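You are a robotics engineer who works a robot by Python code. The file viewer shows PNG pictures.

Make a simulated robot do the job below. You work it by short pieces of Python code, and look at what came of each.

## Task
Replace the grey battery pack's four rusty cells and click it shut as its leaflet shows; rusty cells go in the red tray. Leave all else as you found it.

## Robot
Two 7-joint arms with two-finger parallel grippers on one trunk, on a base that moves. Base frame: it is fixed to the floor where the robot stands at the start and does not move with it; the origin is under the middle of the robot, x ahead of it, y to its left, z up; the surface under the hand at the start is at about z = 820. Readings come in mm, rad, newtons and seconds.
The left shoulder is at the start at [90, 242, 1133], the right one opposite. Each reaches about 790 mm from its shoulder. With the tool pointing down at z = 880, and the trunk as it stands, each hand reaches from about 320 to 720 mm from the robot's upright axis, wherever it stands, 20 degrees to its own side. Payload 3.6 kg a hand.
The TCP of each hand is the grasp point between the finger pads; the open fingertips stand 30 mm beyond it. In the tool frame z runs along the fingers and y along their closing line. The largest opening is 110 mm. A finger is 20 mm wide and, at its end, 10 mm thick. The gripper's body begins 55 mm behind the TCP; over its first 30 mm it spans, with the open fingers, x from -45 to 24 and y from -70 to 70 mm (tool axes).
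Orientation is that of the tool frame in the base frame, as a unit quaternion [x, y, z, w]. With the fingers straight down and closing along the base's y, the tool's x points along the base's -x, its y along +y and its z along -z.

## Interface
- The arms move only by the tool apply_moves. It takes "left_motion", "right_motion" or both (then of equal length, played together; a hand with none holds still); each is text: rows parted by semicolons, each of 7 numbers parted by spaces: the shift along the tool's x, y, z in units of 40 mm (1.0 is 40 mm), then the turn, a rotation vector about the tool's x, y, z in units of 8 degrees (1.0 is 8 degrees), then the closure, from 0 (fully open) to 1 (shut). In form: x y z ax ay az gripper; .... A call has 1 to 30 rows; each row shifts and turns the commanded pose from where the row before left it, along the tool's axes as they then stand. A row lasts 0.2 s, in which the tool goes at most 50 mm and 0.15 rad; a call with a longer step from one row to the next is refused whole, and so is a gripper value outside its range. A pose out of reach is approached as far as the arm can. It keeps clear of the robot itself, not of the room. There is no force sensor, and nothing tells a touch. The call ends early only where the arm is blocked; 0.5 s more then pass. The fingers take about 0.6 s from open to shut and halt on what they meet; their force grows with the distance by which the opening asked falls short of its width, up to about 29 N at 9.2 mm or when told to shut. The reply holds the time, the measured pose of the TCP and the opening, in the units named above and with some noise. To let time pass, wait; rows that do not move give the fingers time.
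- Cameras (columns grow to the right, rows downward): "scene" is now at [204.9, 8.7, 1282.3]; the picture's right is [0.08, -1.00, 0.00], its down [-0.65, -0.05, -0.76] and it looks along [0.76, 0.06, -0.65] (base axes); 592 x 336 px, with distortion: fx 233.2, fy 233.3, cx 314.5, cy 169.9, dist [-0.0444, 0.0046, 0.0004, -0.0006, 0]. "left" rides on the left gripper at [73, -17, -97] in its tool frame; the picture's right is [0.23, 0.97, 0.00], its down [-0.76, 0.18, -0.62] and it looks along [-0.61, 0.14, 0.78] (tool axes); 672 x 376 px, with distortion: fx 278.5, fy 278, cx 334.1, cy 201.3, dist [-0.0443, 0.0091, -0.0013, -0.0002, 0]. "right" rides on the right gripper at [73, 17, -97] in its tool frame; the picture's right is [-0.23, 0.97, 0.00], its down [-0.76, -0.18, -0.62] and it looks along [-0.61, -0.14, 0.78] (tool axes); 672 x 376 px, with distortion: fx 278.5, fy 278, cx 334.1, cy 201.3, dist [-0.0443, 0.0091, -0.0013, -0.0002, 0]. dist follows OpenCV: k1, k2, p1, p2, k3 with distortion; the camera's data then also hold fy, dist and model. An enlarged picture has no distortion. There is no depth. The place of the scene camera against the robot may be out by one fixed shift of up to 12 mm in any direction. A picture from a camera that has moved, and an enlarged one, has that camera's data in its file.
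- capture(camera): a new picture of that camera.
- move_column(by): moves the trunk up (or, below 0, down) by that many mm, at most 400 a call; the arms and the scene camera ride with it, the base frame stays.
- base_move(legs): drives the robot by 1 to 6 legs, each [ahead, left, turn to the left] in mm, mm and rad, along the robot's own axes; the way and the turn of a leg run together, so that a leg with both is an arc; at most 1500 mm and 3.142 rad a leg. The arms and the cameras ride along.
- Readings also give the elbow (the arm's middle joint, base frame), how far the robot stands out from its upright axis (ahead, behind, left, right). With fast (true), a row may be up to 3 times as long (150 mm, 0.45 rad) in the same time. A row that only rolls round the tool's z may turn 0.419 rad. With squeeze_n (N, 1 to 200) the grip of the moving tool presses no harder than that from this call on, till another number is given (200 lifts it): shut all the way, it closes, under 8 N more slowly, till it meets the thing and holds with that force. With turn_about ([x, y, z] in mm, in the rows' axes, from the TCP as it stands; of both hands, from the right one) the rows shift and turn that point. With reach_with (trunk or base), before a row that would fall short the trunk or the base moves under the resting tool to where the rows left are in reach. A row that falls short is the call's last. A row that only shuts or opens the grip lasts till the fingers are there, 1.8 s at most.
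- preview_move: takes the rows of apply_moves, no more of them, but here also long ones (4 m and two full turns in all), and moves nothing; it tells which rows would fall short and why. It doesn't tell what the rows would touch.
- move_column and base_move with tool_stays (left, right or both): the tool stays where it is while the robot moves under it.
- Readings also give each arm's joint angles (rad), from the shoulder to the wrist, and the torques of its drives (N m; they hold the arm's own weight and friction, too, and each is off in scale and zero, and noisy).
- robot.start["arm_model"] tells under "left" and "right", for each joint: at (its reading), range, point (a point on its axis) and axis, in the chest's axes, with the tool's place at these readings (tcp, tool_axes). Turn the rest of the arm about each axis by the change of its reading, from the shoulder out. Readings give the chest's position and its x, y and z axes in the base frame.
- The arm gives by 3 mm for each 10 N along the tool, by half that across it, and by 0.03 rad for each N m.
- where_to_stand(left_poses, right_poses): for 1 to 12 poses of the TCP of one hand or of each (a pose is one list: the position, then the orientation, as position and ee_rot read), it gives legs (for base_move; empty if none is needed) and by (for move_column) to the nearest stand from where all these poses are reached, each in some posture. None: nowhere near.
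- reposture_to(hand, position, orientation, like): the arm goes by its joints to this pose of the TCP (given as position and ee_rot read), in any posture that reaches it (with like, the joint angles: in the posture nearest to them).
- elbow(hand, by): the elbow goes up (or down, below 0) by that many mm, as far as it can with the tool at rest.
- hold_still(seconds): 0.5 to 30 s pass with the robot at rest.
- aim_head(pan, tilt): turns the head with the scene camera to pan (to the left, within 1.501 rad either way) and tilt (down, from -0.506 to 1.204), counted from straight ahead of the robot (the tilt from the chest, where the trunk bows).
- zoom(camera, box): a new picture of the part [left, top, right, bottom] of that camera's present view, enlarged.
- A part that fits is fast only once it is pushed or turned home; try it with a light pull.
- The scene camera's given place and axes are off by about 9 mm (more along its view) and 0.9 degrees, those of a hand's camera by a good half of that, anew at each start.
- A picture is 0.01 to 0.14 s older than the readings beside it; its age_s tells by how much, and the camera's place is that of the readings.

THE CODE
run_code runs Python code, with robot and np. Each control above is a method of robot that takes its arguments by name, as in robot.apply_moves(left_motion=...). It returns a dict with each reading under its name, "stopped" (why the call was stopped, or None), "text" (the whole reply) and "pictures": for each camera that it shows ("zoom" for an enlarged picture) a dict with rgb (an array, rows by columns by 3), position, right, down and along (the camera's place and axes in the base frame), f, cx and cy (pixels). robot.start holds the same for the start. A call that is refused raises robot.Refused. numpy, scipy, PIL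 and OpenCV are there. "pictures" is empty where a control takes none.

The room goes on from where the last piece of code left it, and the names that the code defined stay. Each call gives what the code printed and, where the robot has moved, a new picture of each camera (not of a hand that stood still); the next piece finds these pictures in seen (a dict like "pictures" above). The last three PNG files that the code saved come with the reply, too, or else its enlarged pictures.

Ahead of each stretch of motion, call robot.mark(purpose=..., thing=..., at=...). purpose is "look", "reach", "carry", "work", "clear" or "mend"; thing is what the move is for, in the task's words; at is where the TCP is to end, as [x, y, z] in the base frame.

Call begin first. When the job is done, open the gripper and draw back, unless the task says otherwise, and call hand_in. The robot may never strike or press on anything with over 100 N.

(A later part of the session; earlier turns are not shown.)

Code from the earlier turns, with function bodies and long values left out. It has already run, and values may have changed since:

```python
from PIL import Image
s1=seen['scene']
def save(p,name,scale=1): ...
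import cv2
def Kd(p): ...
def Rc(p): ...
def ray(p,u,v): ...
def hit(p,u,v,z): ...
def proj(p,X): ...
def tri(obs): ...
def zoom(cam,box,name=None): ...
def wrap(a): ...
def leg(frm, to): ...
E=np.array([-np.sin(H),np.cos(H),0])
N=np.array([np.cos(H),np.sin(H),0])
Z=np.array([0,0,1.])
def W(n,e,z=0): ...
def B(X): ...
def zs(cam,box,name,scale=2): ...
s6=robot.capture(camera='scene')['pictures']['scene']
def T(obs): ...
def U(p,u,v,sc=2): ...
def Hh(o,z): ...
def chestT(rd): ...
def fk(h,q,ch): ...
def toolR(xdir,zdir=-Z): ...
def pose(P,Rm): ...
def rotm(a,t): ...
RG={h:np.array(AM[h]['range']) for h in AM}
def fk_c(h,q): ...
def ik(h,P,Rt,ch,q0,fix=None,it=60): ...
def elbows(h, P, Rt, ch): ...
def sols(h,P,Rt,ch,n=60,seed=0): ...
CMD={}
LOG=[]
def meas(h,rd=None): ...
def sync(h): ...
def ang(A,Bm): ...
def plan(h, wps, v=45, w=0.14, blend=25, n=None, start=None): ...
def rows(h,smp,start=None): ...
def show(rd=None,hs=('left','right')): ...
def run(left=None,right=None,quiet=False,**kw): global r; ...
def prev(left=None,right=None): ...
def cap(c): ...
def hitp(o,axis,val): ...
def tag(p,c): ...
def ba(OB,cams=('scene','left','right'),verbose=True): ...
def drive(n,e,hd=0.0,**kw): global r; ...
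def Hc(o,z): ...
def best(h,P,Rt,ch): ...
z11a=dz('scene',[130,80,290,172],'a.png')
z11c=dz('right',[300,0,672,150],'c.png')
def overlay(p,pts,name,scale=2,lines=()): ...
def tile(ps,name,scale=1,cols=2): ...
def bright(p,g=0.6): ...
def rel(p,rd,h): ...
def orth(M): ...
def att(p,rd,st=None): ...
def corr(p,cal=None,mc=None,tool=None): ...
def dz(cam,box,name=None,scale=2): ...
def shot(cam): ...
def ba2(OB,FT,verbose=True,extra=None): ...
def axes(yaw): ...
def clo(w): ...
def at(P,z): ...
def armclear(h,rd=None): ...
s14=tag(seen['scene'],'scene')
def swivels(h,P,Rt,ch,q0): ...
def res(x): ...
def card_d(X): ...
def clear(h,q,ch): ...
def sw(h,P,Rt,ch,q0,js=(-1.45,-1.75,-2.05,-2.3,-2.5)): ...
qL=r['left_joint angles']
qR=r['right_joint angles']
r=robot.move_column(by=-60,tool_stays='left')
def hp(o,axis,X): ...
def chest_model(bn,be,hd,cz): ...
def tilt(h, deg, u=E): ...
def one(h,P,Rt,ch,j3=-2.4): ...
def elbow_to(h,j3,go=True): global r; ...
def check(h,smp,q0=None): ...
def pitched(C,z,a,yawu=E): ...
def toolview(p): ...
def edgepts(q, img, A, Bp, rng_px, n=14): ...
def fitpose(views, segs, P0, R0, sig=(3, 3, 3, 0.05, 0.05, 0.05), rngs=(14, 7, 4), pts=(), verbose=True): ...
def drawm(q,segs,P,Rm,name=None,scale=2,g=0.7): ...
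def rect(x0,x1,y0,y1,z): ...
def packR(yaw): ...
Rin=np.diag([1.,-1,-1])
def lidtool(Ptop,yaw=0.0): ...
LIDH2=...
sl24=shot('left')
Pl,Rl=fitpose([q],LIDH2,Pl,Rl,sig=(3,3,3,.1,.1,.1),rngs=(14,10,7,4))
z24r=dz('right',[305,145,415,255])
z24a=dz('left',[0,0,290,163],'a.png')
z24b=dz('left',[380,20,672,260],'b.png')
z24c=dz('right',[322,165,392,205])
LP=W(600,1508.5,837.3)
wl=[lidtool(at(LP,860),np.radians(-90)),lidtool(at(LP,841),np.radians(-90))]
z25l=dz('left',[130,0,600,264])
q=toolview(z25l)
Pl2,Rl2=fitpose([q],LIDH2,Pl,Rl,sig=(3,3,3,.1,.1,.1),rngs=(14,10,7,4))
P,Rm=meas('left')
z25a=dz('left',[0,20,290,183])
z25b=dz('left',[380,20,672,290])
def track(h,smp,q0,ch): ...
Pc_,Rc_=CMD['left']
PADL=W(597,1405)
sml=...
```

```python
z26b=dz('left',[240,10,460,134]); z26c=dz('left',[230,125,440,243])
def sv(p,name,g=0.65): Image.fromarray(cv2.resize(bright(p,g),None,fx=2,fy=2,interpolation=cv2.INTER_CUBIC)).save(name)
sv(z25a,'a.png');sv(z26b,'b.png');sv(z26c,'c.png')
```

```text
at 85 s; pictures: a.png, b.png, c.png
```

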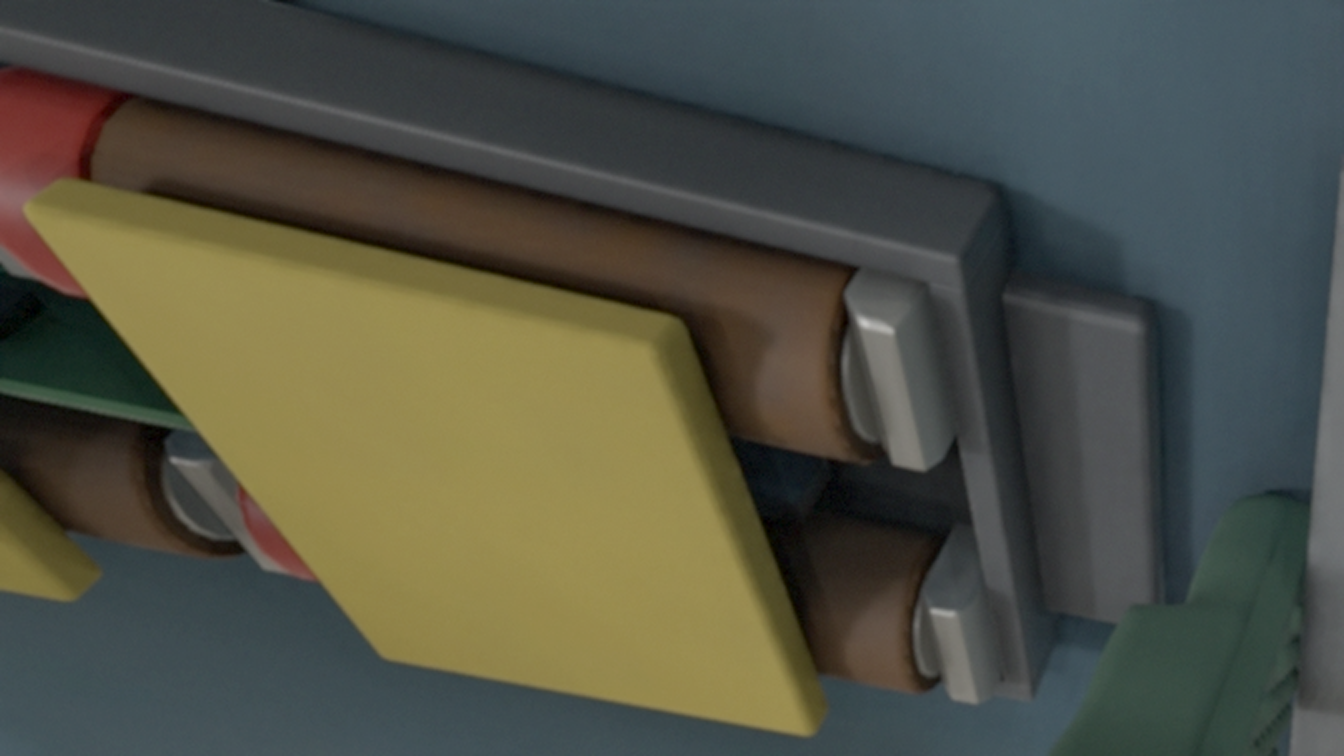

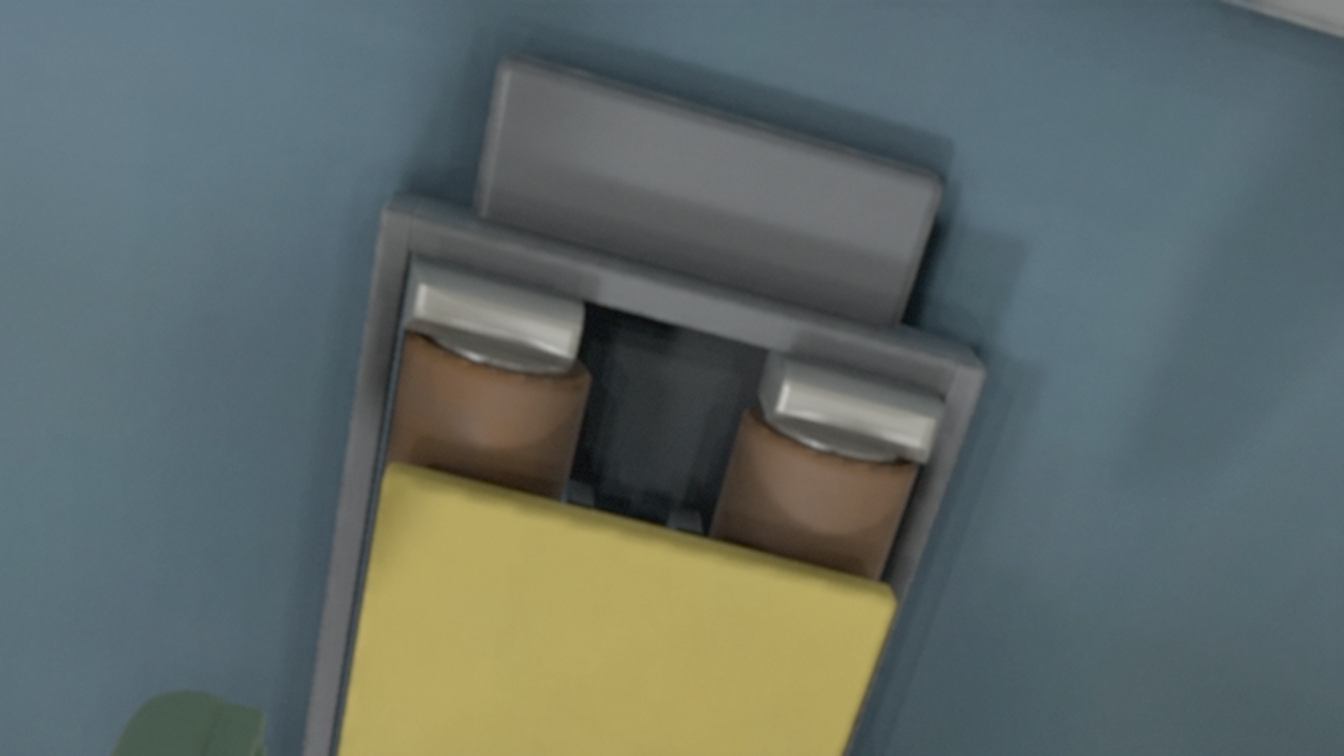

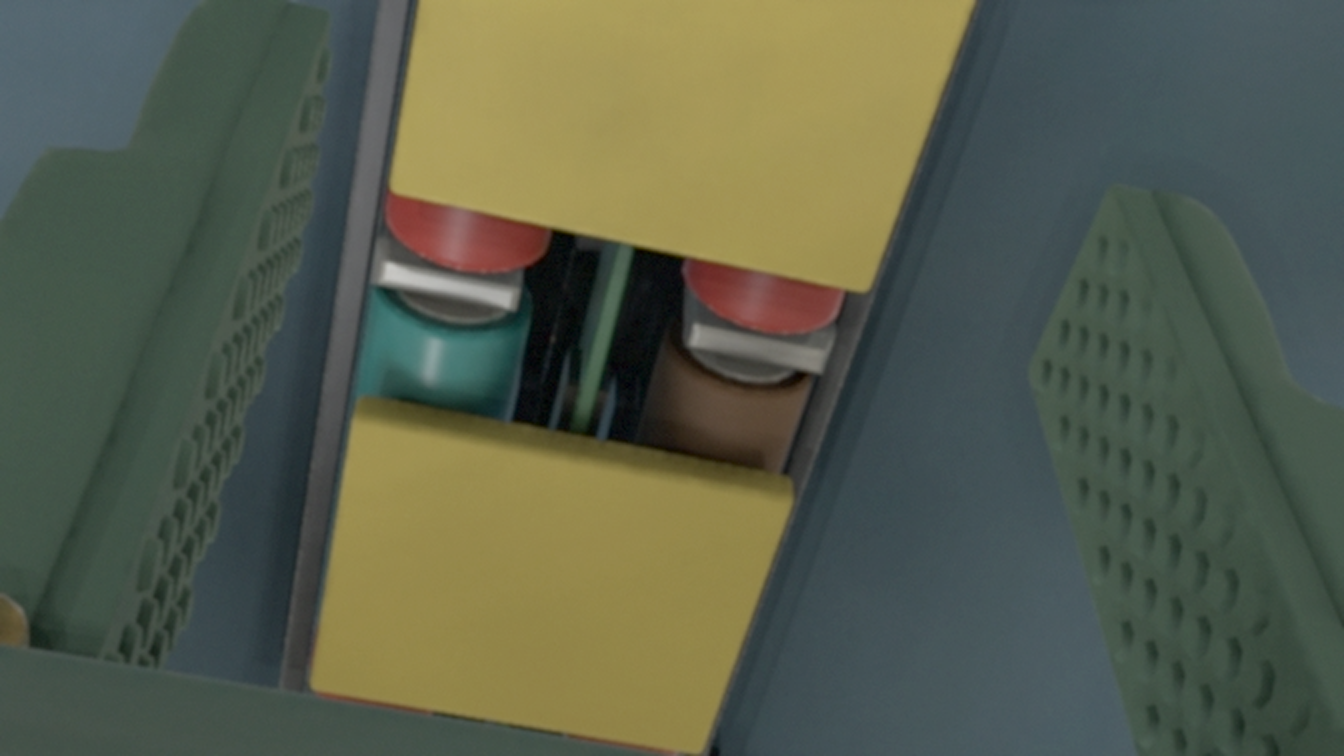

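```python
def TC(obs):
    X,e=tri([(corr(p),u,v) for p,u,v in obs]); return X,e
G={
'padL_FL':[U(z24a,886,218),U(z25a,660,349),U(z26b,385,478)],
'padL_BL':[U(z24a,965,613),U(z25a,815,738),U(z26b,897,603)],
'padL_FR':[U(z24a,402,103),U(z25a,23,208),U(z26c,389,191)],
'padL_BR':[U(z24a,608,539),U(z25a,385,658),U(z26c,869,294)],
'padL_FLbot':[U(z24a,905,205),U(z25a,683,319),U(z26b,390,462)],
'padM_BL':[U(z24a,358,485),U(z25a,75,602),U(z26c,795,499)],
'rimFL':[U(z24a,1119,161),U(z25a,962,262),U(z26b,384,208)],
'rimBL':[U(z24a,1141,597),U(z25a,1033,699),U(z26b,985,372)],
'botFL':[U(z24a,1143,116),U(z25a,1000,187)],
'tabFL':[U(z24a,1260,233),U(z25a,1145,320),U(z26b,501,62)],
'conFL_f':[U(z24a,1052,217),U(z25a,876,326),U(z26b,418,300)],
'conFL_b':[U(z24a,1068,355),U(z25a,909,468),U(z26b,573,343)],
'conBL_f':[U(z24a,1080,498),U(z25a,942,611),U(z26b,781,400)],
'conBL_b':[U(z24a,1090,592),U(z25a,964,700),U(z26b,927,440)],
'conBM_f':[U(z24a,460,361),U(z25a,182,462),U(z26c,692,338)],
'conBM_b':[U(z24a,518,470),U(z25a,273,570),U(z26c,824,363)],
'conFM_f':[U(z24a,285,22),U(z26c,383,275)],
'conFM_b':[U(z24a,368,188),U(z26c,516,302)],
}
GX={}
for k in G:
    GX[k],e=TC(G[k]); print(k,B(GX[k]),e)
print('pcb top',[B(hp(U(z24a,*uv),N,W(596.3,0))) for uv in [(270,268),(490,316)]],[B(hp(U(z25a,*uv),N,W(596.3,0))) for uv in [(10,386),(180,421)]])
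print('pcb n',Hc(U(z26c,622,255),838),Hc(U(z26c,585,420),838))
print('padM',[Hc(U(z26c,*uv),845) for uv in [(356,416),(795,499),(706,752),(310,688)]])
```

```text
padL_FL [ 570.77 1426.23  844.31] [1.1, 0.8, 0.8]
padL_BL [ 621.52 1426.29  844.75] [1.2, 0.8, 0.7]
padL_FR [ 570.63 1383.38  845.11] [1.4, 1.0, 0.7]
padL_BR [ 621.49 1382.74  844.74] [1.3, 1.0, 0.6]
padL_FLbot [ 570.82 1426.56  840.52] [1.4, 1.0, 0.7]
padM_BL [ 621.38 1354.23  844.76] [1.2, 0.9, 0.4]
rimFL [ 566.08 1445.74  830.81] [1.1, 0.9, 0.5]
rimBL [ 625.9  1445.44  830.1 ] [1.1, 0.8, 0.5]
botFL [ 573.65 1441.16  805.56] [0.5, 0.5]
tabFL [ 574.16 1458.74  821.79] [1.4, 1.0, 0.6]
conFL_f [ 570.73 1439.87  835.99] [1.3, 1.0, 0.5]
conFL_b [ 585.63 1440.09  836.58] [1.5, 1.0, 0.8]
conBL_f [ 606.26 1439.57  835.56] [1.3, 0.9, 0.7]
conBL_b [ 621.25 1439.71  835.91] [1.5, 0.9, 0.9]
conBM_f [ 606.03 1367.78  836.3 ] [1.4, 1.0, 0.6]
conBM_b [ 621.54 1367.51  835.91] [1.4, 1.1, 0.4]
conFM_f [ 570.83 1369.66  838.75] [0.6, 0.6]
conFM_b [ 585.4  1370.17  839.73] [0.6, 0.6]
pcb top [array([ 596.3 , 1357.13,  841.92]), array([ 596.3 , 1378.63,  841.45])] [array([ 596.3 , 1360.81,  838.37]), array([ 596.3 , 1374.41,  838.39])]
pcb n [ 595.38 1377.    838.  ] [ 595.99 1354.55  838.  ]
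padM [array([ 570.42, 1354.17,  845.  ]), array([ 620.97, 1354.21,  845.  ]), array([ 621.28, 1311.4 ,  845.  ]), array([ 570.15, 1311.  ,  845.  ])]
at 85 s; pictures: none, as the robot has not moved
```

```python
PX_,PY_=21.7,25.4
PADS=[((-PX_,-PY_,0),(PX_,-PY_,0)),((-PX_,PY_,0),(PX_,PY_,0)),((-PX_,-PY_,0),(-PX_,PY_,0)),((PX_,-PY_,-4),(PX_,PY_,-4))]
def tocmd(h,X):
    # a point measured in the frame of the present reading -> frame of the commanded pose
    return np.array(X)+CMD[h][0]-meas(h)[0]
def yawof(Rm): return np.arctan2(Rm[:,0]@N,Rm[:,0]@E)
zp=dz('left',[200,60,480,218])
Pp,Rp=fitpose([corr(zp)],PADS,W(596.1,1404.6,844.7),packR(0),sig=(3,3,.7,.01,.01,.05)); print(B(Pp),np.degrees(yawof(Rp)))
drawm(corr(zp),PADS,Pp,Rp,'a.png')
tgt=tocmd('left',Pp)+Z*24.3; print(B(tgt))
```

```text
fit n 52 med 0.11 dx [0.09 0.69 0.57] deg [ 0.12  1.28 -0.22]
[ 595.41 1404.69  845.27] 0.22005841519346514
[ 595.13 1405.66  870.37]
at 85 s; pictures: a.png
```

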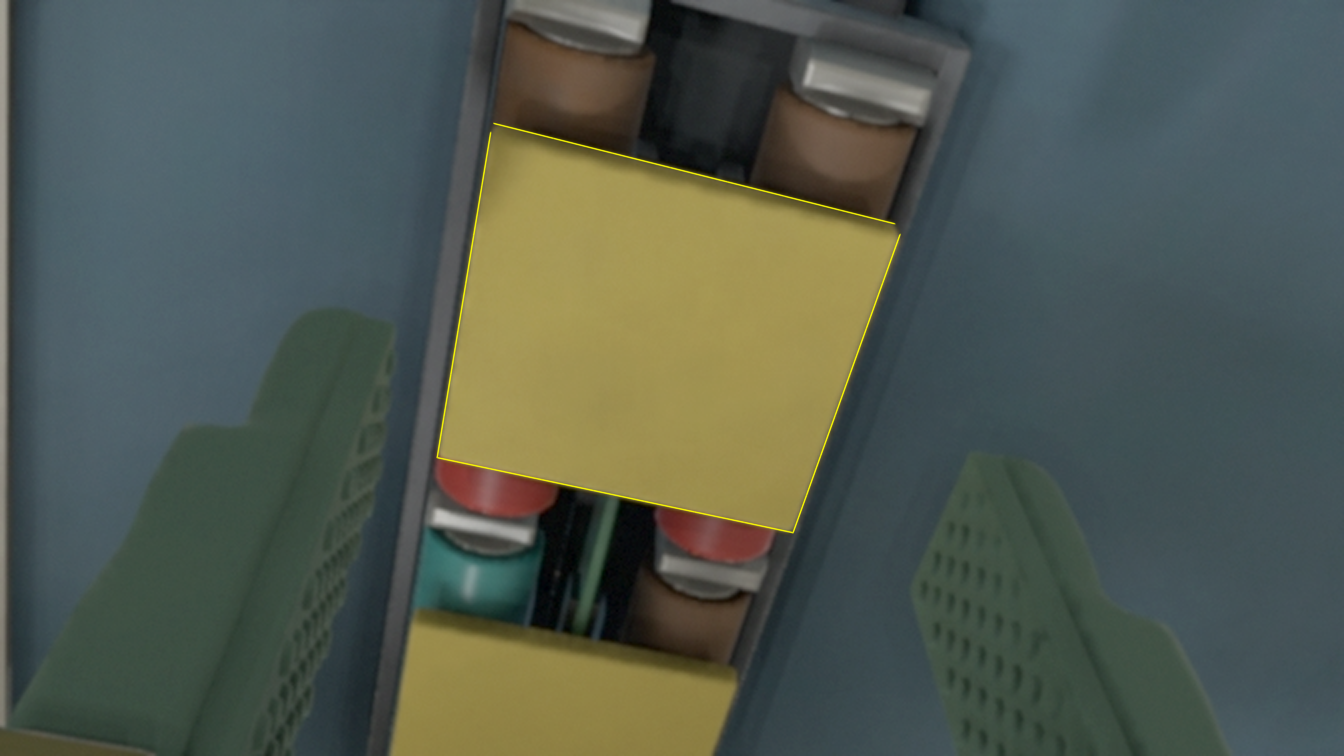

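```python
tgt[2]=869.3
robot.mark(purpose="reach", thing="left yellow pad", at=list(tgt))
sm=plan('left',[(at(tgt,885),),(tgt,None,clo(58))],v=13,blend=6)
run(left=sm+[(tgt,sm[-1][1],1.0)],squeeze_n=12)
robot.mark(purpose="carry", thing="left yellow pad", at=list(W(627,1593,853)))
run(left=plan('left',[(at(tgt,882),)],v=7))
zp2=dz('left',[200,60,480,218])
Pp,Rp=fitpose([toolview(zp2)],PADS,np.array([0,0,24.5]),Rin,sig=(3,1,2,.02,.05,.03)); print(Pp)
drawm(toolview(zp2),PADS,Pp,Rp,'a.png');
```

```text
t 87.8 stopped None base [  34.87 1334.42] -0.003 chest [ 117.14 1332.48 1109.2 ]
  left [ 595.03 1405.13  867.  ] err [-0.1  -0.53 -2.3 ] 0.004 w 50.4 el [ 440.54 1642.55 1116.4 ] q [ 1.86  0.32 -1.81  1.44  2.15 -1.62  0.02] tq [15.82 -0.13  8.09 -0.32  0.08 -0.04 -0.13]
t 88.5 stopped None base [  34.87 1334.42] -0.003 chest [ 117.14 1332.48 1109.2 ]
  left [ 595.86 1403.39  880.8 ] err [ 0.73 -2.26 -1.2 ] 0.005 w 50.4 el [ 442.12 1644.9  1126.7 ] q [ 1.89  0.32 -1.81  1.44  2.17 -1.64  0.03] tq [15.68  0.09  8.08 -0.49  0.13 -0.09 -0.16]
fit n 54 med 0.12 dx [-1.58  0.03  1.51] deg [ 0.3   1.98 -0.22]
[-1.58 -0.03 22.99]
at 88 s; pictures: scene, left, a.png
```

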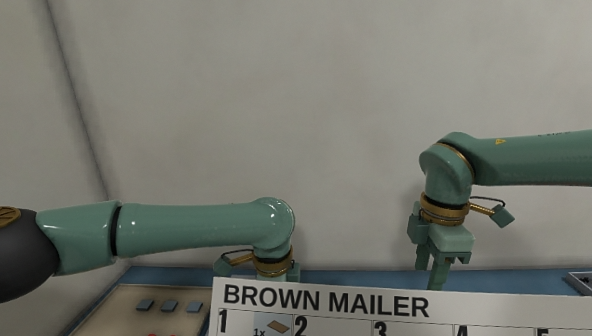

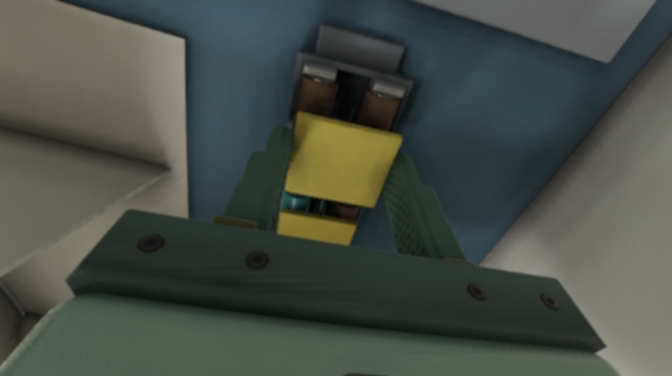

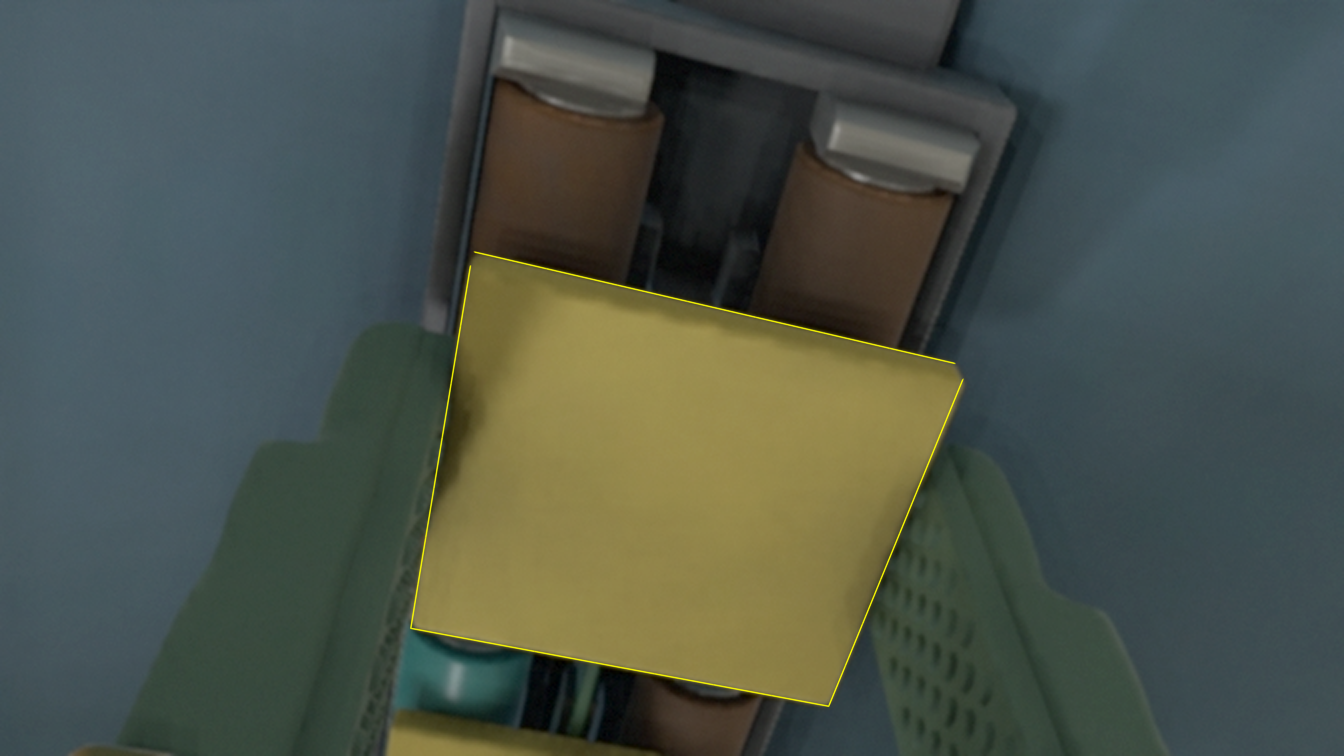

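```python
sv(z25b,'a.png');sv(z24b,'b.png')
BASE=rect(-114,114,-29.75,29.75,0)
BL_=[((60,-29.75,0),(114,-29.75,0)),((95,-26.75,0),(111,-26.75,0)),((114,-29.75,0),(114,29.75,0)),((60,29.75,0),(114,29.75,0)),((127.5,-21.5,-8.3),(127.5,21.5,-8.3)),((111,-9,0),(111,9,0))]
def cmdview(p,C): return corr(p,tool=C)
zq=dz('left',[200,0,480,158])
Pb,Rb=fitpose([corr(zq)],BL_,W(596,1332,831),packR(0),sig=(3,3,2,.005,.005,.03)); print(B(Pb+Rb@[114,0,0]),np.degrees(yawof(Rb)))
drawm(corr(zq),BL_,Pb,Rb,'c.png');
```

```text
fit n 75 med 0.64 dx [ -3.27  -1.99 -17.13] deg [ 0.   -4.74  0.2 ]
[ 597.59 1442.34  823.29] -0.20159889320845029
at 88 s; pictures: a.png, b.png, c.png
```

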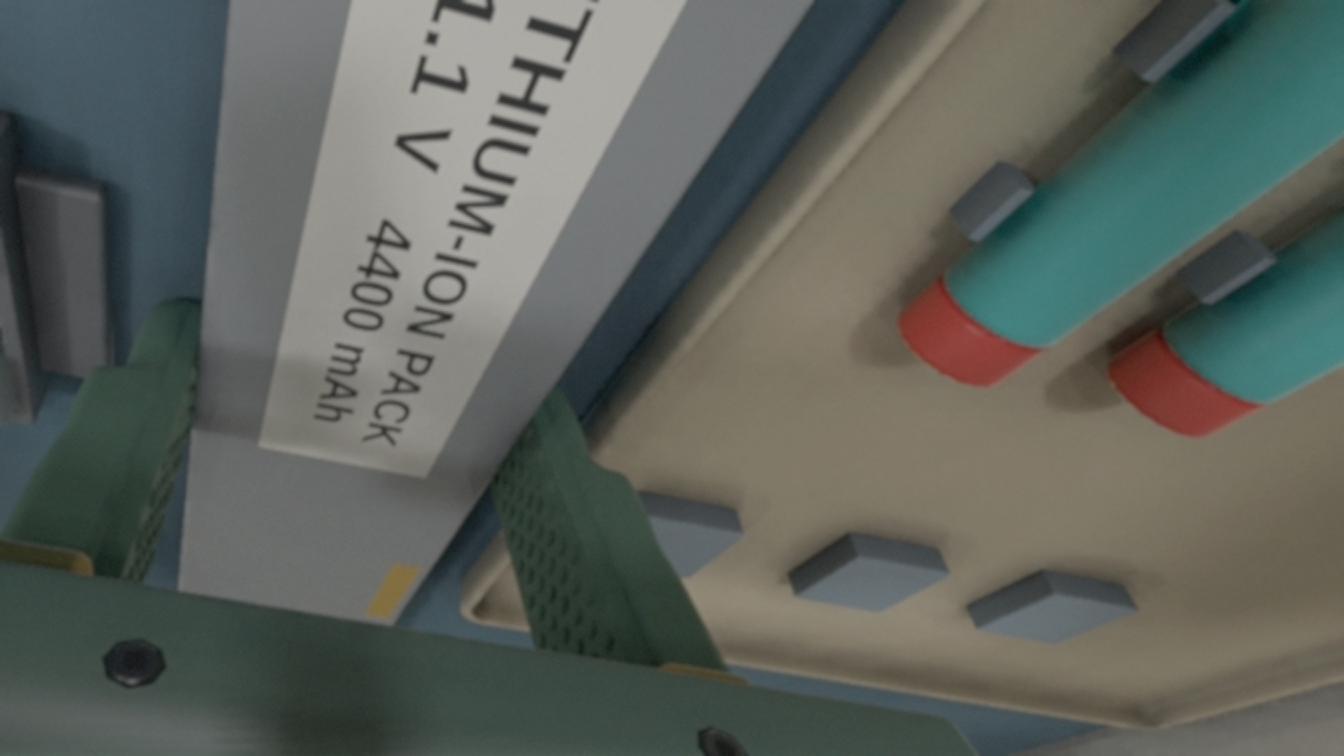

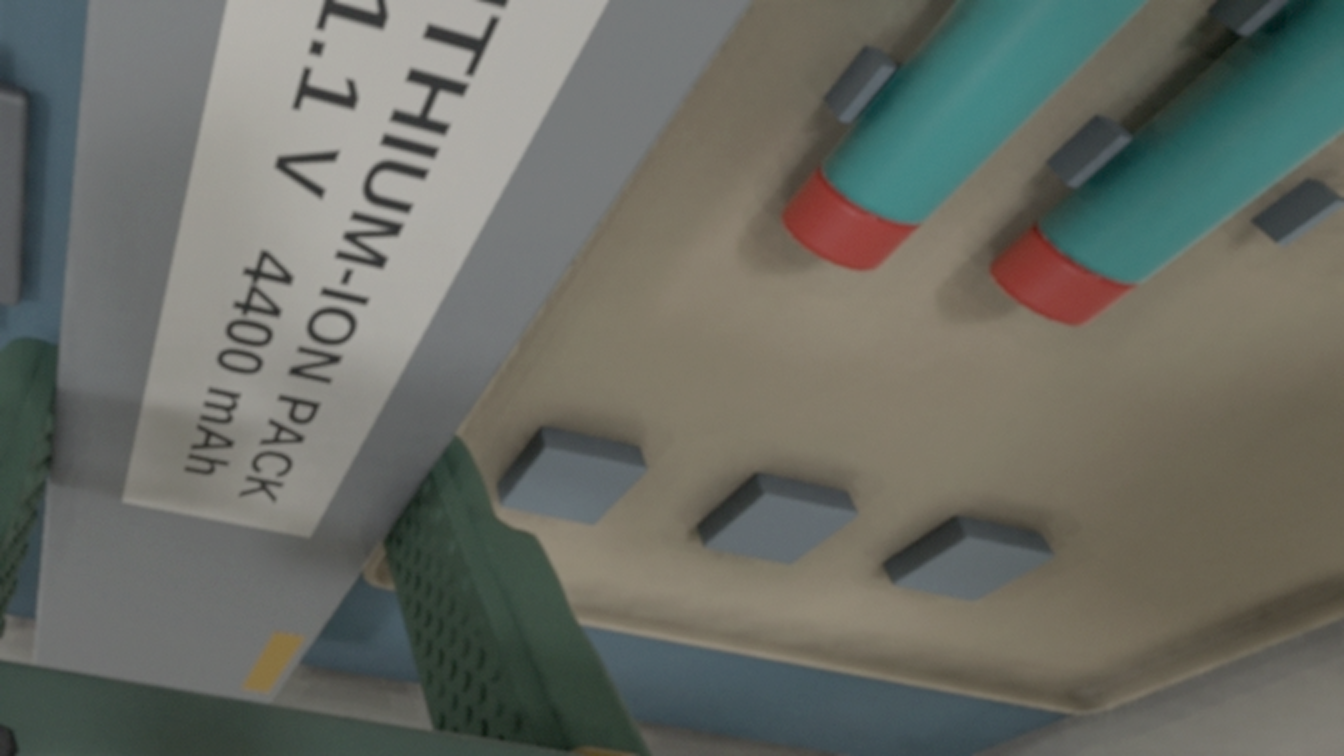

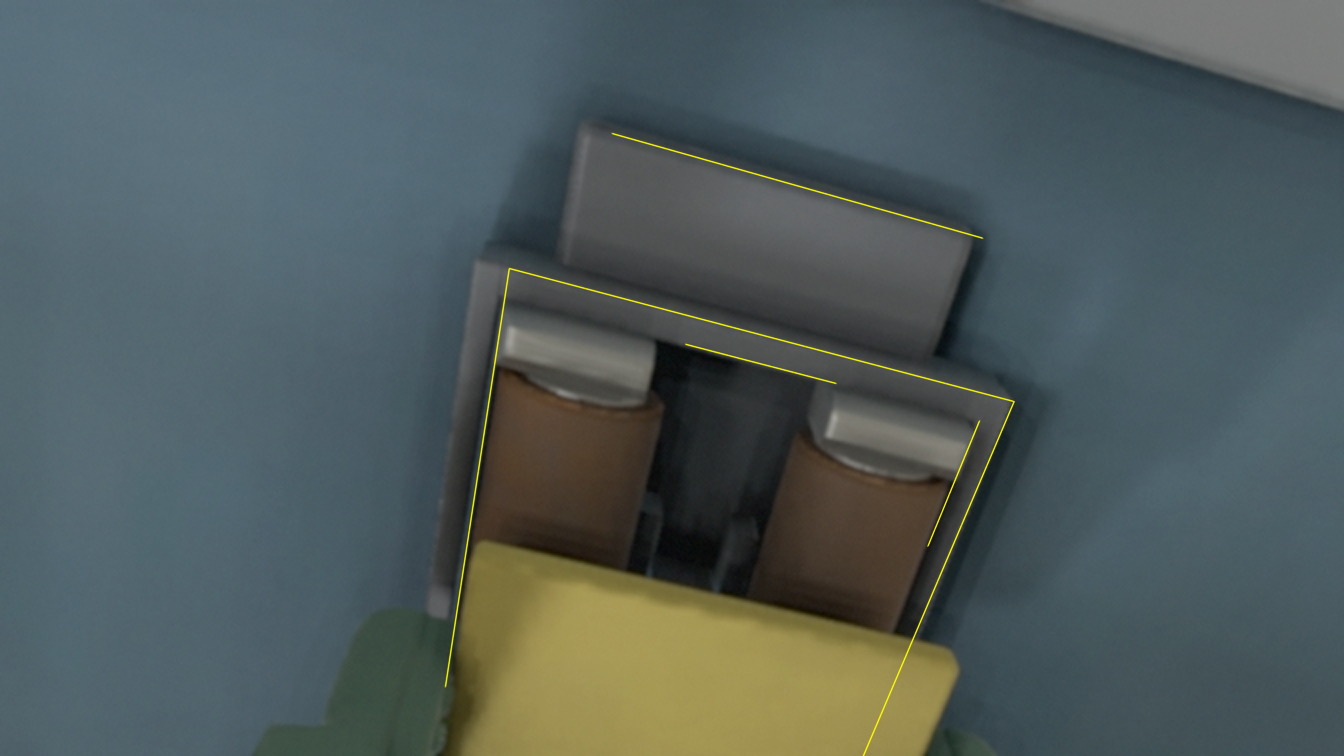

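```python
for nm,ob in {'NR':[U(z24b,763,490),U(z25b,859,554)],'NL':[U(z24b,857,513),U(z25b,947,572),U(z11c,1122,201),U(z11a,712,198)],'FL':[U(z24b,790,563),U(z25b,878,611),U(z11c,1108,243),U(z11a,717,161)],'FR':[U(z24b,702,543),U(z25b,796,595),U(z11c,1056,254),U(z11a,772,161)]}.items():
    X,e=TC(ob); print(nm,B(X),e)
Xt=hit(corr(z24b),*U(z24b,763,490)[1:],829); print('height',B(Xt),B(hp(U(z24b,759,474),N,Xt)))
ST={}
for k,cs in {1:[(545,441),(648,466),(595,524),(501,503)],2:[(763,490),(857,513),(790,563),(702,543)],3:[(966,534),(1053,554),(975,601),(891,583)]}.items():
    c=[hit(corr(z24b),*U(z24b,*uv)[1:],829) for uv in cs]; ST[k]=np.mean(c,0); print(k,B(ST[k]),[B(x)[:2] for x in c])
def carry(h,dst,zhi,zend,Rm=None,g=None,v=35,lead=12,w=0.14):
    P0=CMD[h][0]; d=at(dst,0)-at(P0,0); L=np.linalg.norm(d); d/=L
    return plan(h,[(at(P0,zhi)+d*min(lead,L/4),),(at(dst,zhi)-d*min(lead,L/4),Rm,g),(at(dst,zend),)],v=v,w=w,blend=25)
for k in (1,2,3): check('left',carry('left',ST[k],900,860))
```

```text
NR [ 620.82 1640.05  825.05] [0.9, 0.9]
NL [ 618.72 1663.53  826.8 ] [1.5, 0.4, 0.2, 1.3]
FL [ 639.7  1663.51  827.6 ] [1.4, 0.3, 0.4, 0.7]
FR [ 637.91 1635.52  829.34] [1.2, 1.1, 0.9, 0.6]
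height [ 618.09 1635.09  829.  ] [ 618.09 1635.9   823.72]
1 [ 629.36 1592.58  829.  ] [array([ 617.96, 1578.88]), array([ 618.55, 1605.23]), array([ 640.69, 1606.09]), array([ 640.23, 1580.13])]
2 [ 629.08 1648.49  829.  ] [array([ 618.09, 1635.09]), array([ 618.72, 1661.4 ]), array([ 640.04, 1661.89]), array([ 639.49, 1635.57])]
3 [ 628.75 1705.02  829.  ] [array([ 617.72, 1691.4 ]), array([ 617.92, 1717.36]), array([ 639.76, 1719.02]), array([ 639.62, 1692.3 ])]
left rows 8 min card gap 71 at row 0 max elbow e 1752 end elbow [ 393.79 1752.44 1099.56] end q [ 1.81  0.7  -1.77  1.4   2.11 -1.66 -0.37] min lim 0.65
left rows 10 min card gap 70 at row 0 max elbow e 1777 end elbow [ 374.74 1777.2  1097.53] end q [ 1.8   0.8  -1.76  1.37  2.11 -1.67 -0.5 ] min lim 0.65
left rows 11 min card gap 70 at row 0 max elbow e 1796 end elbow [ 357.95 1795.36 1095.23] end q [ 1.79  0.88 -1.74  1.3   2.12 -1.68 -0.64] min lim 0.65
at 88 s; pictures: none, as the robot has not moved
```

```python
robot.mark(purpose="carry", thing="left yellow pad", at=list(at(ST[1],855)))
elbow_to('left',-2.3)
for k in (1,2,3): check('left',carry('left',ST[k],900,860))
sm=carry('left',ST[1]+E*1.5,895,868)
run(left=sm); print(armclear('left'),r['stands out'])
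z27=dz('left',[150,0,560,230],'a.png')
```

```text
left elbow by 82 [ 2.19  0.16 -2.3   1.44  2.46 -1.21 -0.26] (np.float64(61.70732755543449), array([ 431.2 , 1601.63, 1203.77]))
t 89.7 stopped None base [  34.96 1334.37] -0.003 chest [ 119.47 1332.46 1105.3 ]
  left [ 596.08 1403.62  880.7 ] err [ 0.95 -2.04 -1.3 ] 0.005 w 50.4 el [ 435.14 1603.62 1204.4 ] q [ 2.2   0.17 -2.29  1.45  2.45 -1.22 -0.25] tq [15.3   1.87  6.51 -2.56  0.02 -0.07 -0.1 ]
clear 62
left rows 8 min card gap 69 at row 0 max elbow e 1735 end elbow [ 401.26 1735.28 1153.9 ] end q [ 2.08  0.62 -2.2   1.42  2.27 -1.37 -0.52] min lim 0.3
left rows 10 min card gap 69 at row 0 max elbow e 1764 end elbow [ 382.92 1764.03 1146.36] end q [ 2.07  0.73 -2.18  1.39  2.26 -1.41 -0.63] min lim 0.3
left rows 11 min card gap 69 at row 0 max elbow e 1785 end elbow [ 366.27 1785.27 1139.1 ] end q [ 2.05  0.82 -2.17  1.32  2.27 -1.44 -0.76] min lim 0.3
t 91.8 stopped None base [  34.96 1334.37] -0.003 chest [ 120.   1332.87 1106.1 ]
  left [ 627.73 1596.39  867.6 ] err [-1.63  2.31 -0.4 ] 0.005 w 50.4 el [ 395.65 1738.72 1157.4 ] q [ 2.08  0.64 -2.17  1.43  2.27 -1.41 -0.5 ] tq [16.09 -1.29  7.1  -1.1  -0.05  0.05 -0.08]
180 [650.0, 293.0, 486.0, 461.0]
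at 92 s; pictures: scene, left, a.png
```

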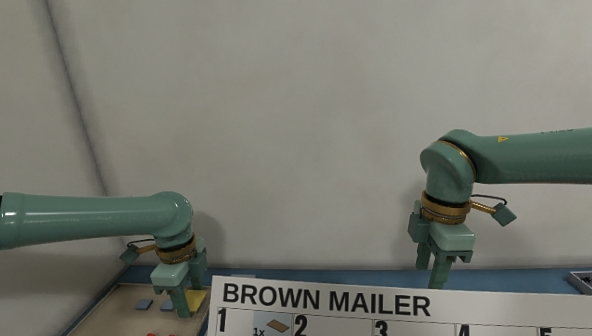

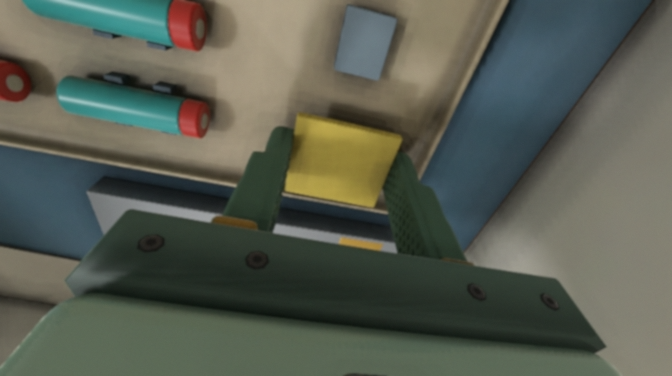

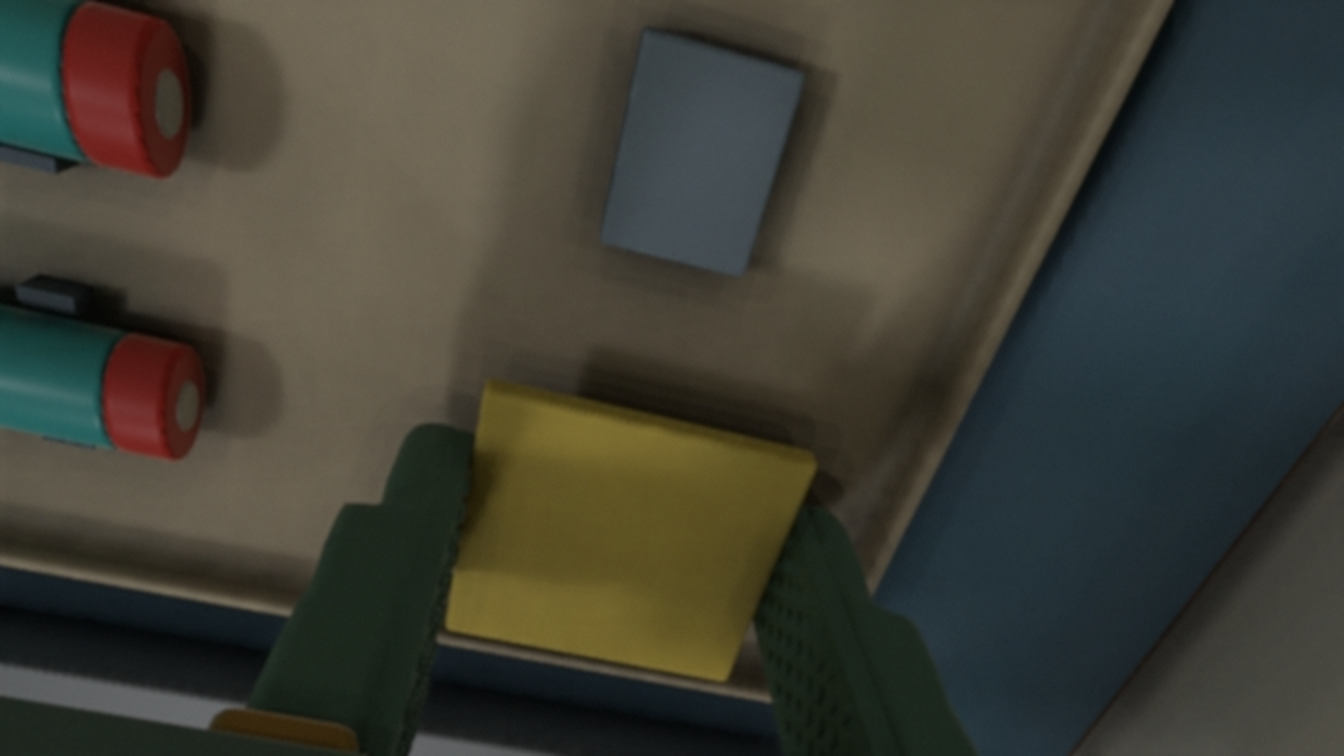

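```python
c=[hit(corr(z27),*U(z27,*uv)[1:],828) for uv in [(645,31),(804,71),(744,276),(601,245)]]; print([B(x) for x in c],B(np.mean(c,0)))
S2=tocmd('left',np.mean(c,0)); print(B(S2),B(S2-56*E),B(CMD['left'][0]))
tg=at(S2-56*E+1.5*E,828+4+23.3+0.3)
check('left',plan('left',[(tg,)],v=6))
```

```text
[array([ 614.4 , 1661.01,  828.  ]), array([ 635.92, 1661.83,  828.  ]), array([ 636.78, 1635.71,  828.  ]), array([ 614.93, 1634.83,  828.  ])] [ 625.51 1648.35  828.  ]
[ 627.14 1646.04  828.4 ] [ 627.14 1590.04  828.4 ] [ 629.36 1594.08  868.  ]
left rows 3 min card gap 178 at row 2 max elbow e 1739 end elbow [ 401.28 1738.62 1148.31] end q [ 2.05  0.63 -2.17  1.43  2.24 -1.38 -0.5 ] min lim 0.4
at 92 s; pictures: none, as the robot has not moved
```

```python
tg=W(627.8,1593,855.5)
sm=plan('left',[(tg,)],v=6)
run(left=sm+[(tg,sm[-1][1],clo(61))])
zp3=dz('left',[200,60,480,218])
Pp,Rp=fitpose([corr(zp3)],PADS,W(627.8,1591.5,832),packR(0),sig=(3,3,2,.01,.01,.05)); print(B(Pp),np.degrees(yawof(Rp)))
drawm(corr(zp3),PADS,Pp,Rp,'a.png'); PADST={1:Pp}
def one2(h,P,Rt,ch,j3,qi=None):
    q=np.array(qi if qi is not None else (qL if h=='left' else qR),float); q[2]=j3; q[3]=1.2
    q,ok=ik(h,P,Rt,ch,q,fix=2); c,el=clear(h,q,ch)
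    return (round(c),round(el[1]),round(q[1],2)) if ok and q[1]>-0.38 and q[3]>0.3 else None
for be in [1335,1365,1395]:
    c2=chest_model(35,be,0,1108)
    print(be,'R left cells',[one2('right',W(n_,1428,862),toolR(-E),c2,j) for n_ in (578,614) for j in (-2.0,-2.2,-2.45)],'L park',[one2('left',W(650,1560,950),toolR(E),c2,j) for j in (-1.9,-2.2)])
for be in [1200,1230,1260]:
    c2=chest_model(35,be,0,1108)
    print(be,'L cells tray',[one2('left',P_,toolR(-N),c2,j) for P_ in (W(440,1680,862),W(440,1680,920),W(530,1640,862)) for j in (-1.8,-2.2)])
    print('   st3',[one2('left',W(628,1705,860),toolR(E),c2,j) for j in (-1.8,-2.2)],'L pack',[one2('left',W(n_,e_,862),toolR(E),c2,-2.2) for e_ in (1236,1260,1332) for n_ in (578,614)])
    print('   R',[one2('right',W(n_,e_,862),toolR(-E),c2,-2.2) for e_ in (1236,1332) for n_ in (578,614)])
```

```text
t 93.1 stopped None base [  34.87 1334.42] -0.003 chest [ 120.31 1332.83 1106.1 ]
  left [ 629.34 1592.38  854.4 ] err [ 1.54 -0.62 -1.1 ] 0.006 w 61.4 el [ 399.88 1737.12 1152.1 ] q [ 2.05  0.63 -2.16  1.42  2.25 -1.39 -0.5 ] tq [16.11 -0.3   7.1  -0.98 -0.04  0.07 -0.09]
fit n 56 med 0.2 dx [-0.83 -1.41  1.75] deg [0.24 1.98 0.12]
[ 629.21 1590.67  833.75] -0.12405987277307517
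1335 R left cells [(-4, 1189, np.float64(-0.23)), (17, 1203, np.float64(-0.28)), None, (-19, 1216, np.float64(-0.32)), (-3, 1224, np.float64(-0.36)), None] L park [(176, 1718, np.float64(0.56)), (176, 1701, np.float64(0.48))]
1365 R left cells [(1, 1187, np.float64(-0.12)), (26, 1204, np.float64(-0.19)), (31, 1233, np.float64(-0.3)), (-13, 1209, np.float64(-0.19)), (8, 1221, np.float64(-0.24)), (26, 1240, np.float64(-0.32))] L park [(178, 1730, np.float64(0.49)), (177, 1712, np.float64(0.42))]
1395 R left cells [(6, 1187, np.float64(-0.02)), (32, 1205, np.float64(-0.09)), (37, 1238, np.float64(-0.22)), (-7, 1206, np.float64(-0.08)), (17, 1220, np.float64(-0.14)), (37, 1245, np.float64(-0.24))] L park [(179, 1740, np.float64(0.42)), (178, 1721, np.float64(0.35))]
1200 L cells tray [(195, 1754, np.float64(1.57)), (195, 1754, np.float64(1.57)), (198, 1754, np.float64(1.59)), (198, 1754, np.float64(1.59)), (168, 1730, np.float64(1.26)), (168, 1725, np.float64(1.21))]
   st3 [(186, 1677, np.float64(0.94)), (187, 1668, np.float64(0.89))] L pack [(32, 1454, np.float64(0.12)), (32, 1440, np.float64(0.07)), (30, 1477, np.float64(0.19)), (32, 1461, np.float64(0.14)), (23, 1541, np.float64(0.4)), (32, 1522, np.float64(0.34))]
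   R [(36, 1013, np.float64(-0.1)), (14, 1028, np.float64(-0.15)), None, None]
1230 L cells tray [(195, 1783, np.float64(1.54)), (195, 1783, np.float64(1.54)), (198, 1783, np.float64(1.56)), (198, 1783, np.float64(1.55)), (168, 1755, np.float64(1.22)), (168, 1750, np.float64(1.17))]
   st3 [(206, 1707, np.float64(0.94)), (207, 1698, np.float64(0.89))] L pack [(31, 1456, np.float64(0.03)), (29, 1442, np.float64(-0.02)), (31, 1479, np.float64(0.1)), (31, 1464, np.float64(0.05)), (27, 1545, np.float64(0.31)), (35, 1528, np.float64(0.26))]
   R [(40, 1015, np.float64(-0.01)), (23, 1029, np.float64(-0.06)), (16, 1107, np.float64(-0.31)), None]
1260 L cells tray [(195, 1811, np.float64(1.5)), (195, 1811, np.float64(1.49)), (198, 1812, np.float64(1.51)), (198, 1811, np.float64(1.5)), (168, 1779, np.float64(1.18)), (168, 1772, np.float64(1.12))]
   st3 [(223, 1736, np.float64(0.93)), (224, 1726, np.float64(0.87))] L pack [(29, 1458, np.float64(-0.06)), (23, 1444, np.float64(-0.11)), (30, 1481, np.float64(0.01)), (27, 1466, np.float64(-0.04)), (29, 1548, np.float64(0.22)), (38, 1532, np.float64(0.17))]
   R [(43, 1017, np.float64(0.08)), (28, 1031, np.float64(0.03)), (26, 1108, np.float64(-0.21)), (2, 1125, np.float64(-0.27))]
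at 93 s; pictures: scene, left, a.png
```

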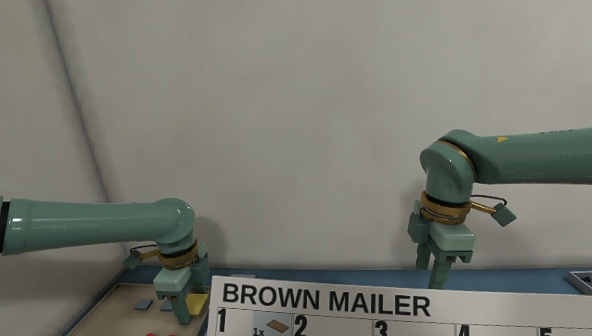

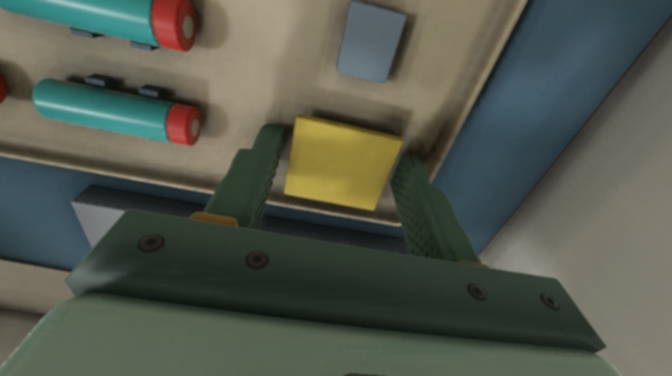

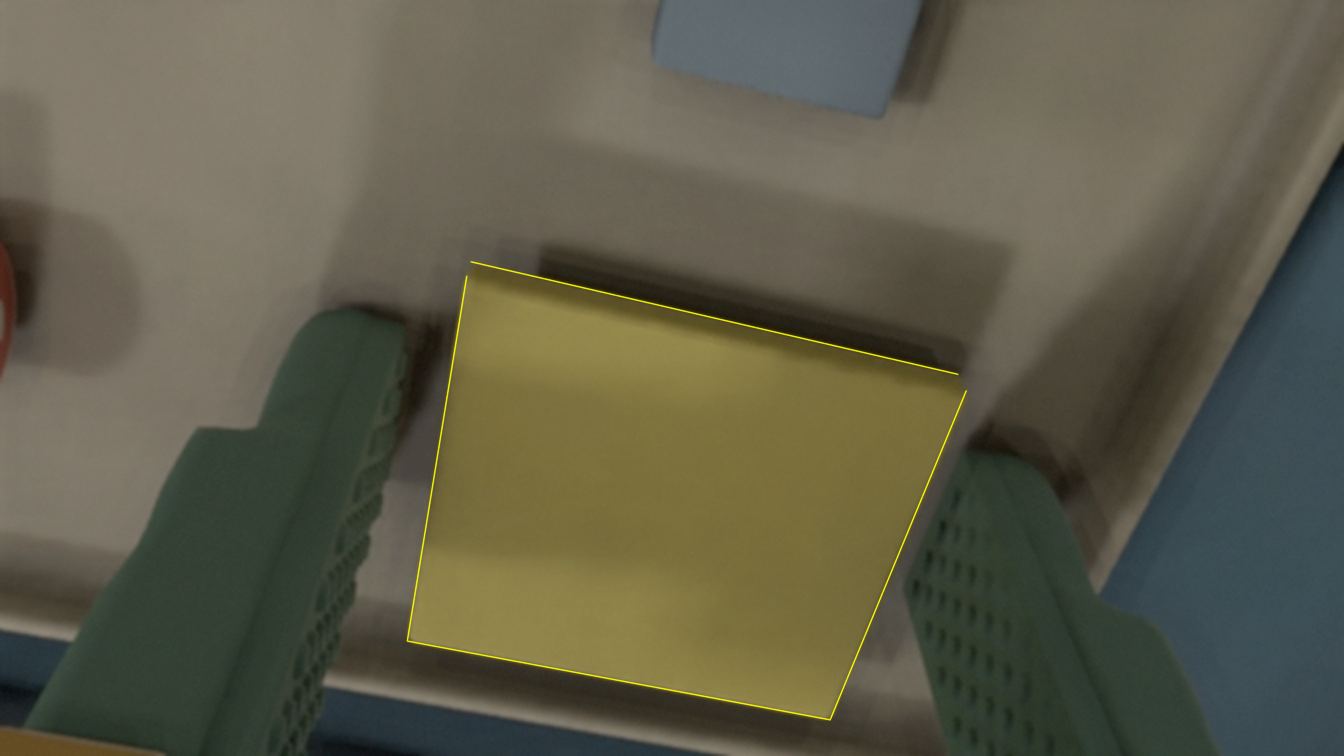

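```python
def armover(p,rd,h,name,scale=2):
    pt,Rm,pts,axs=fk(h,rd[h+'_joint angles'],chestT(rd)); El=pts[3]; a4=axs[3]
    a=axs[4]*np.sign(axs[4]@(El-pts[5])); a3=axs[2]*np.sign(axs[2]@(El-pts[1]))
    L=[[pts[5]+a*s_ for s_ in np.linspace(0,290,12)],[pts[1]+a3*s_ for s_ in np.linspace(200,313,8)],[El-a4*60,El+a4*60]]
    c=corr(p)['position']; d=(El-c)/np.linalg.norm(El-c); e1=np.cross(d,Z);e1/=np.linalg.norm(e1);e2=np.cross(d,e1)
    for rr in (50,70): L.append([El+rr*(np.cos(t)*e1+np.sin(t)*e2) for t in np.linspace(0,2*np.pi,30)])
    overlay(p,[El],name,scale,L)
    print('offsets',np.linalg.norm(np.cross(El-pts[5],a)),np.linalg.norm(np.cross(El-pts[1],a3)),(El-pts[5])@a4,(El-pts[1])@a4)
rd14=[x for x in LOG if abs(x['time_s']-58.2)<0.05][0]
armover(s14,rd14,'left','a.png')
armover(s1,robot.start,'right','b.png')
armover(s6,{**robot.start,**{'left_joint angles':[1.805,0.894,-1.388,1.857,2.433,-2.206,1.752],'chest position':[-121.2,254.3,1136.0],'chest axes':[[0.3964,-0.8969,-0.1962],[0.9147,0.4042,0.0001],[0.0793,-0.1795,0.9806]]}},'left','c.png')
```

```text
offsets 29.177258793760664 29.13416595369353 -0.007997775104615612 0.03374142488704486
offsets 29.151970097351644 29.136382469616095 -0.0015476992890569113 -0.058057858753384574
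offsets 29.134278017035818 29.13276444426118 -0.013737888080818307 0.033879063435545656
at 93 s; pictures: a.png, b.png, c.png
```

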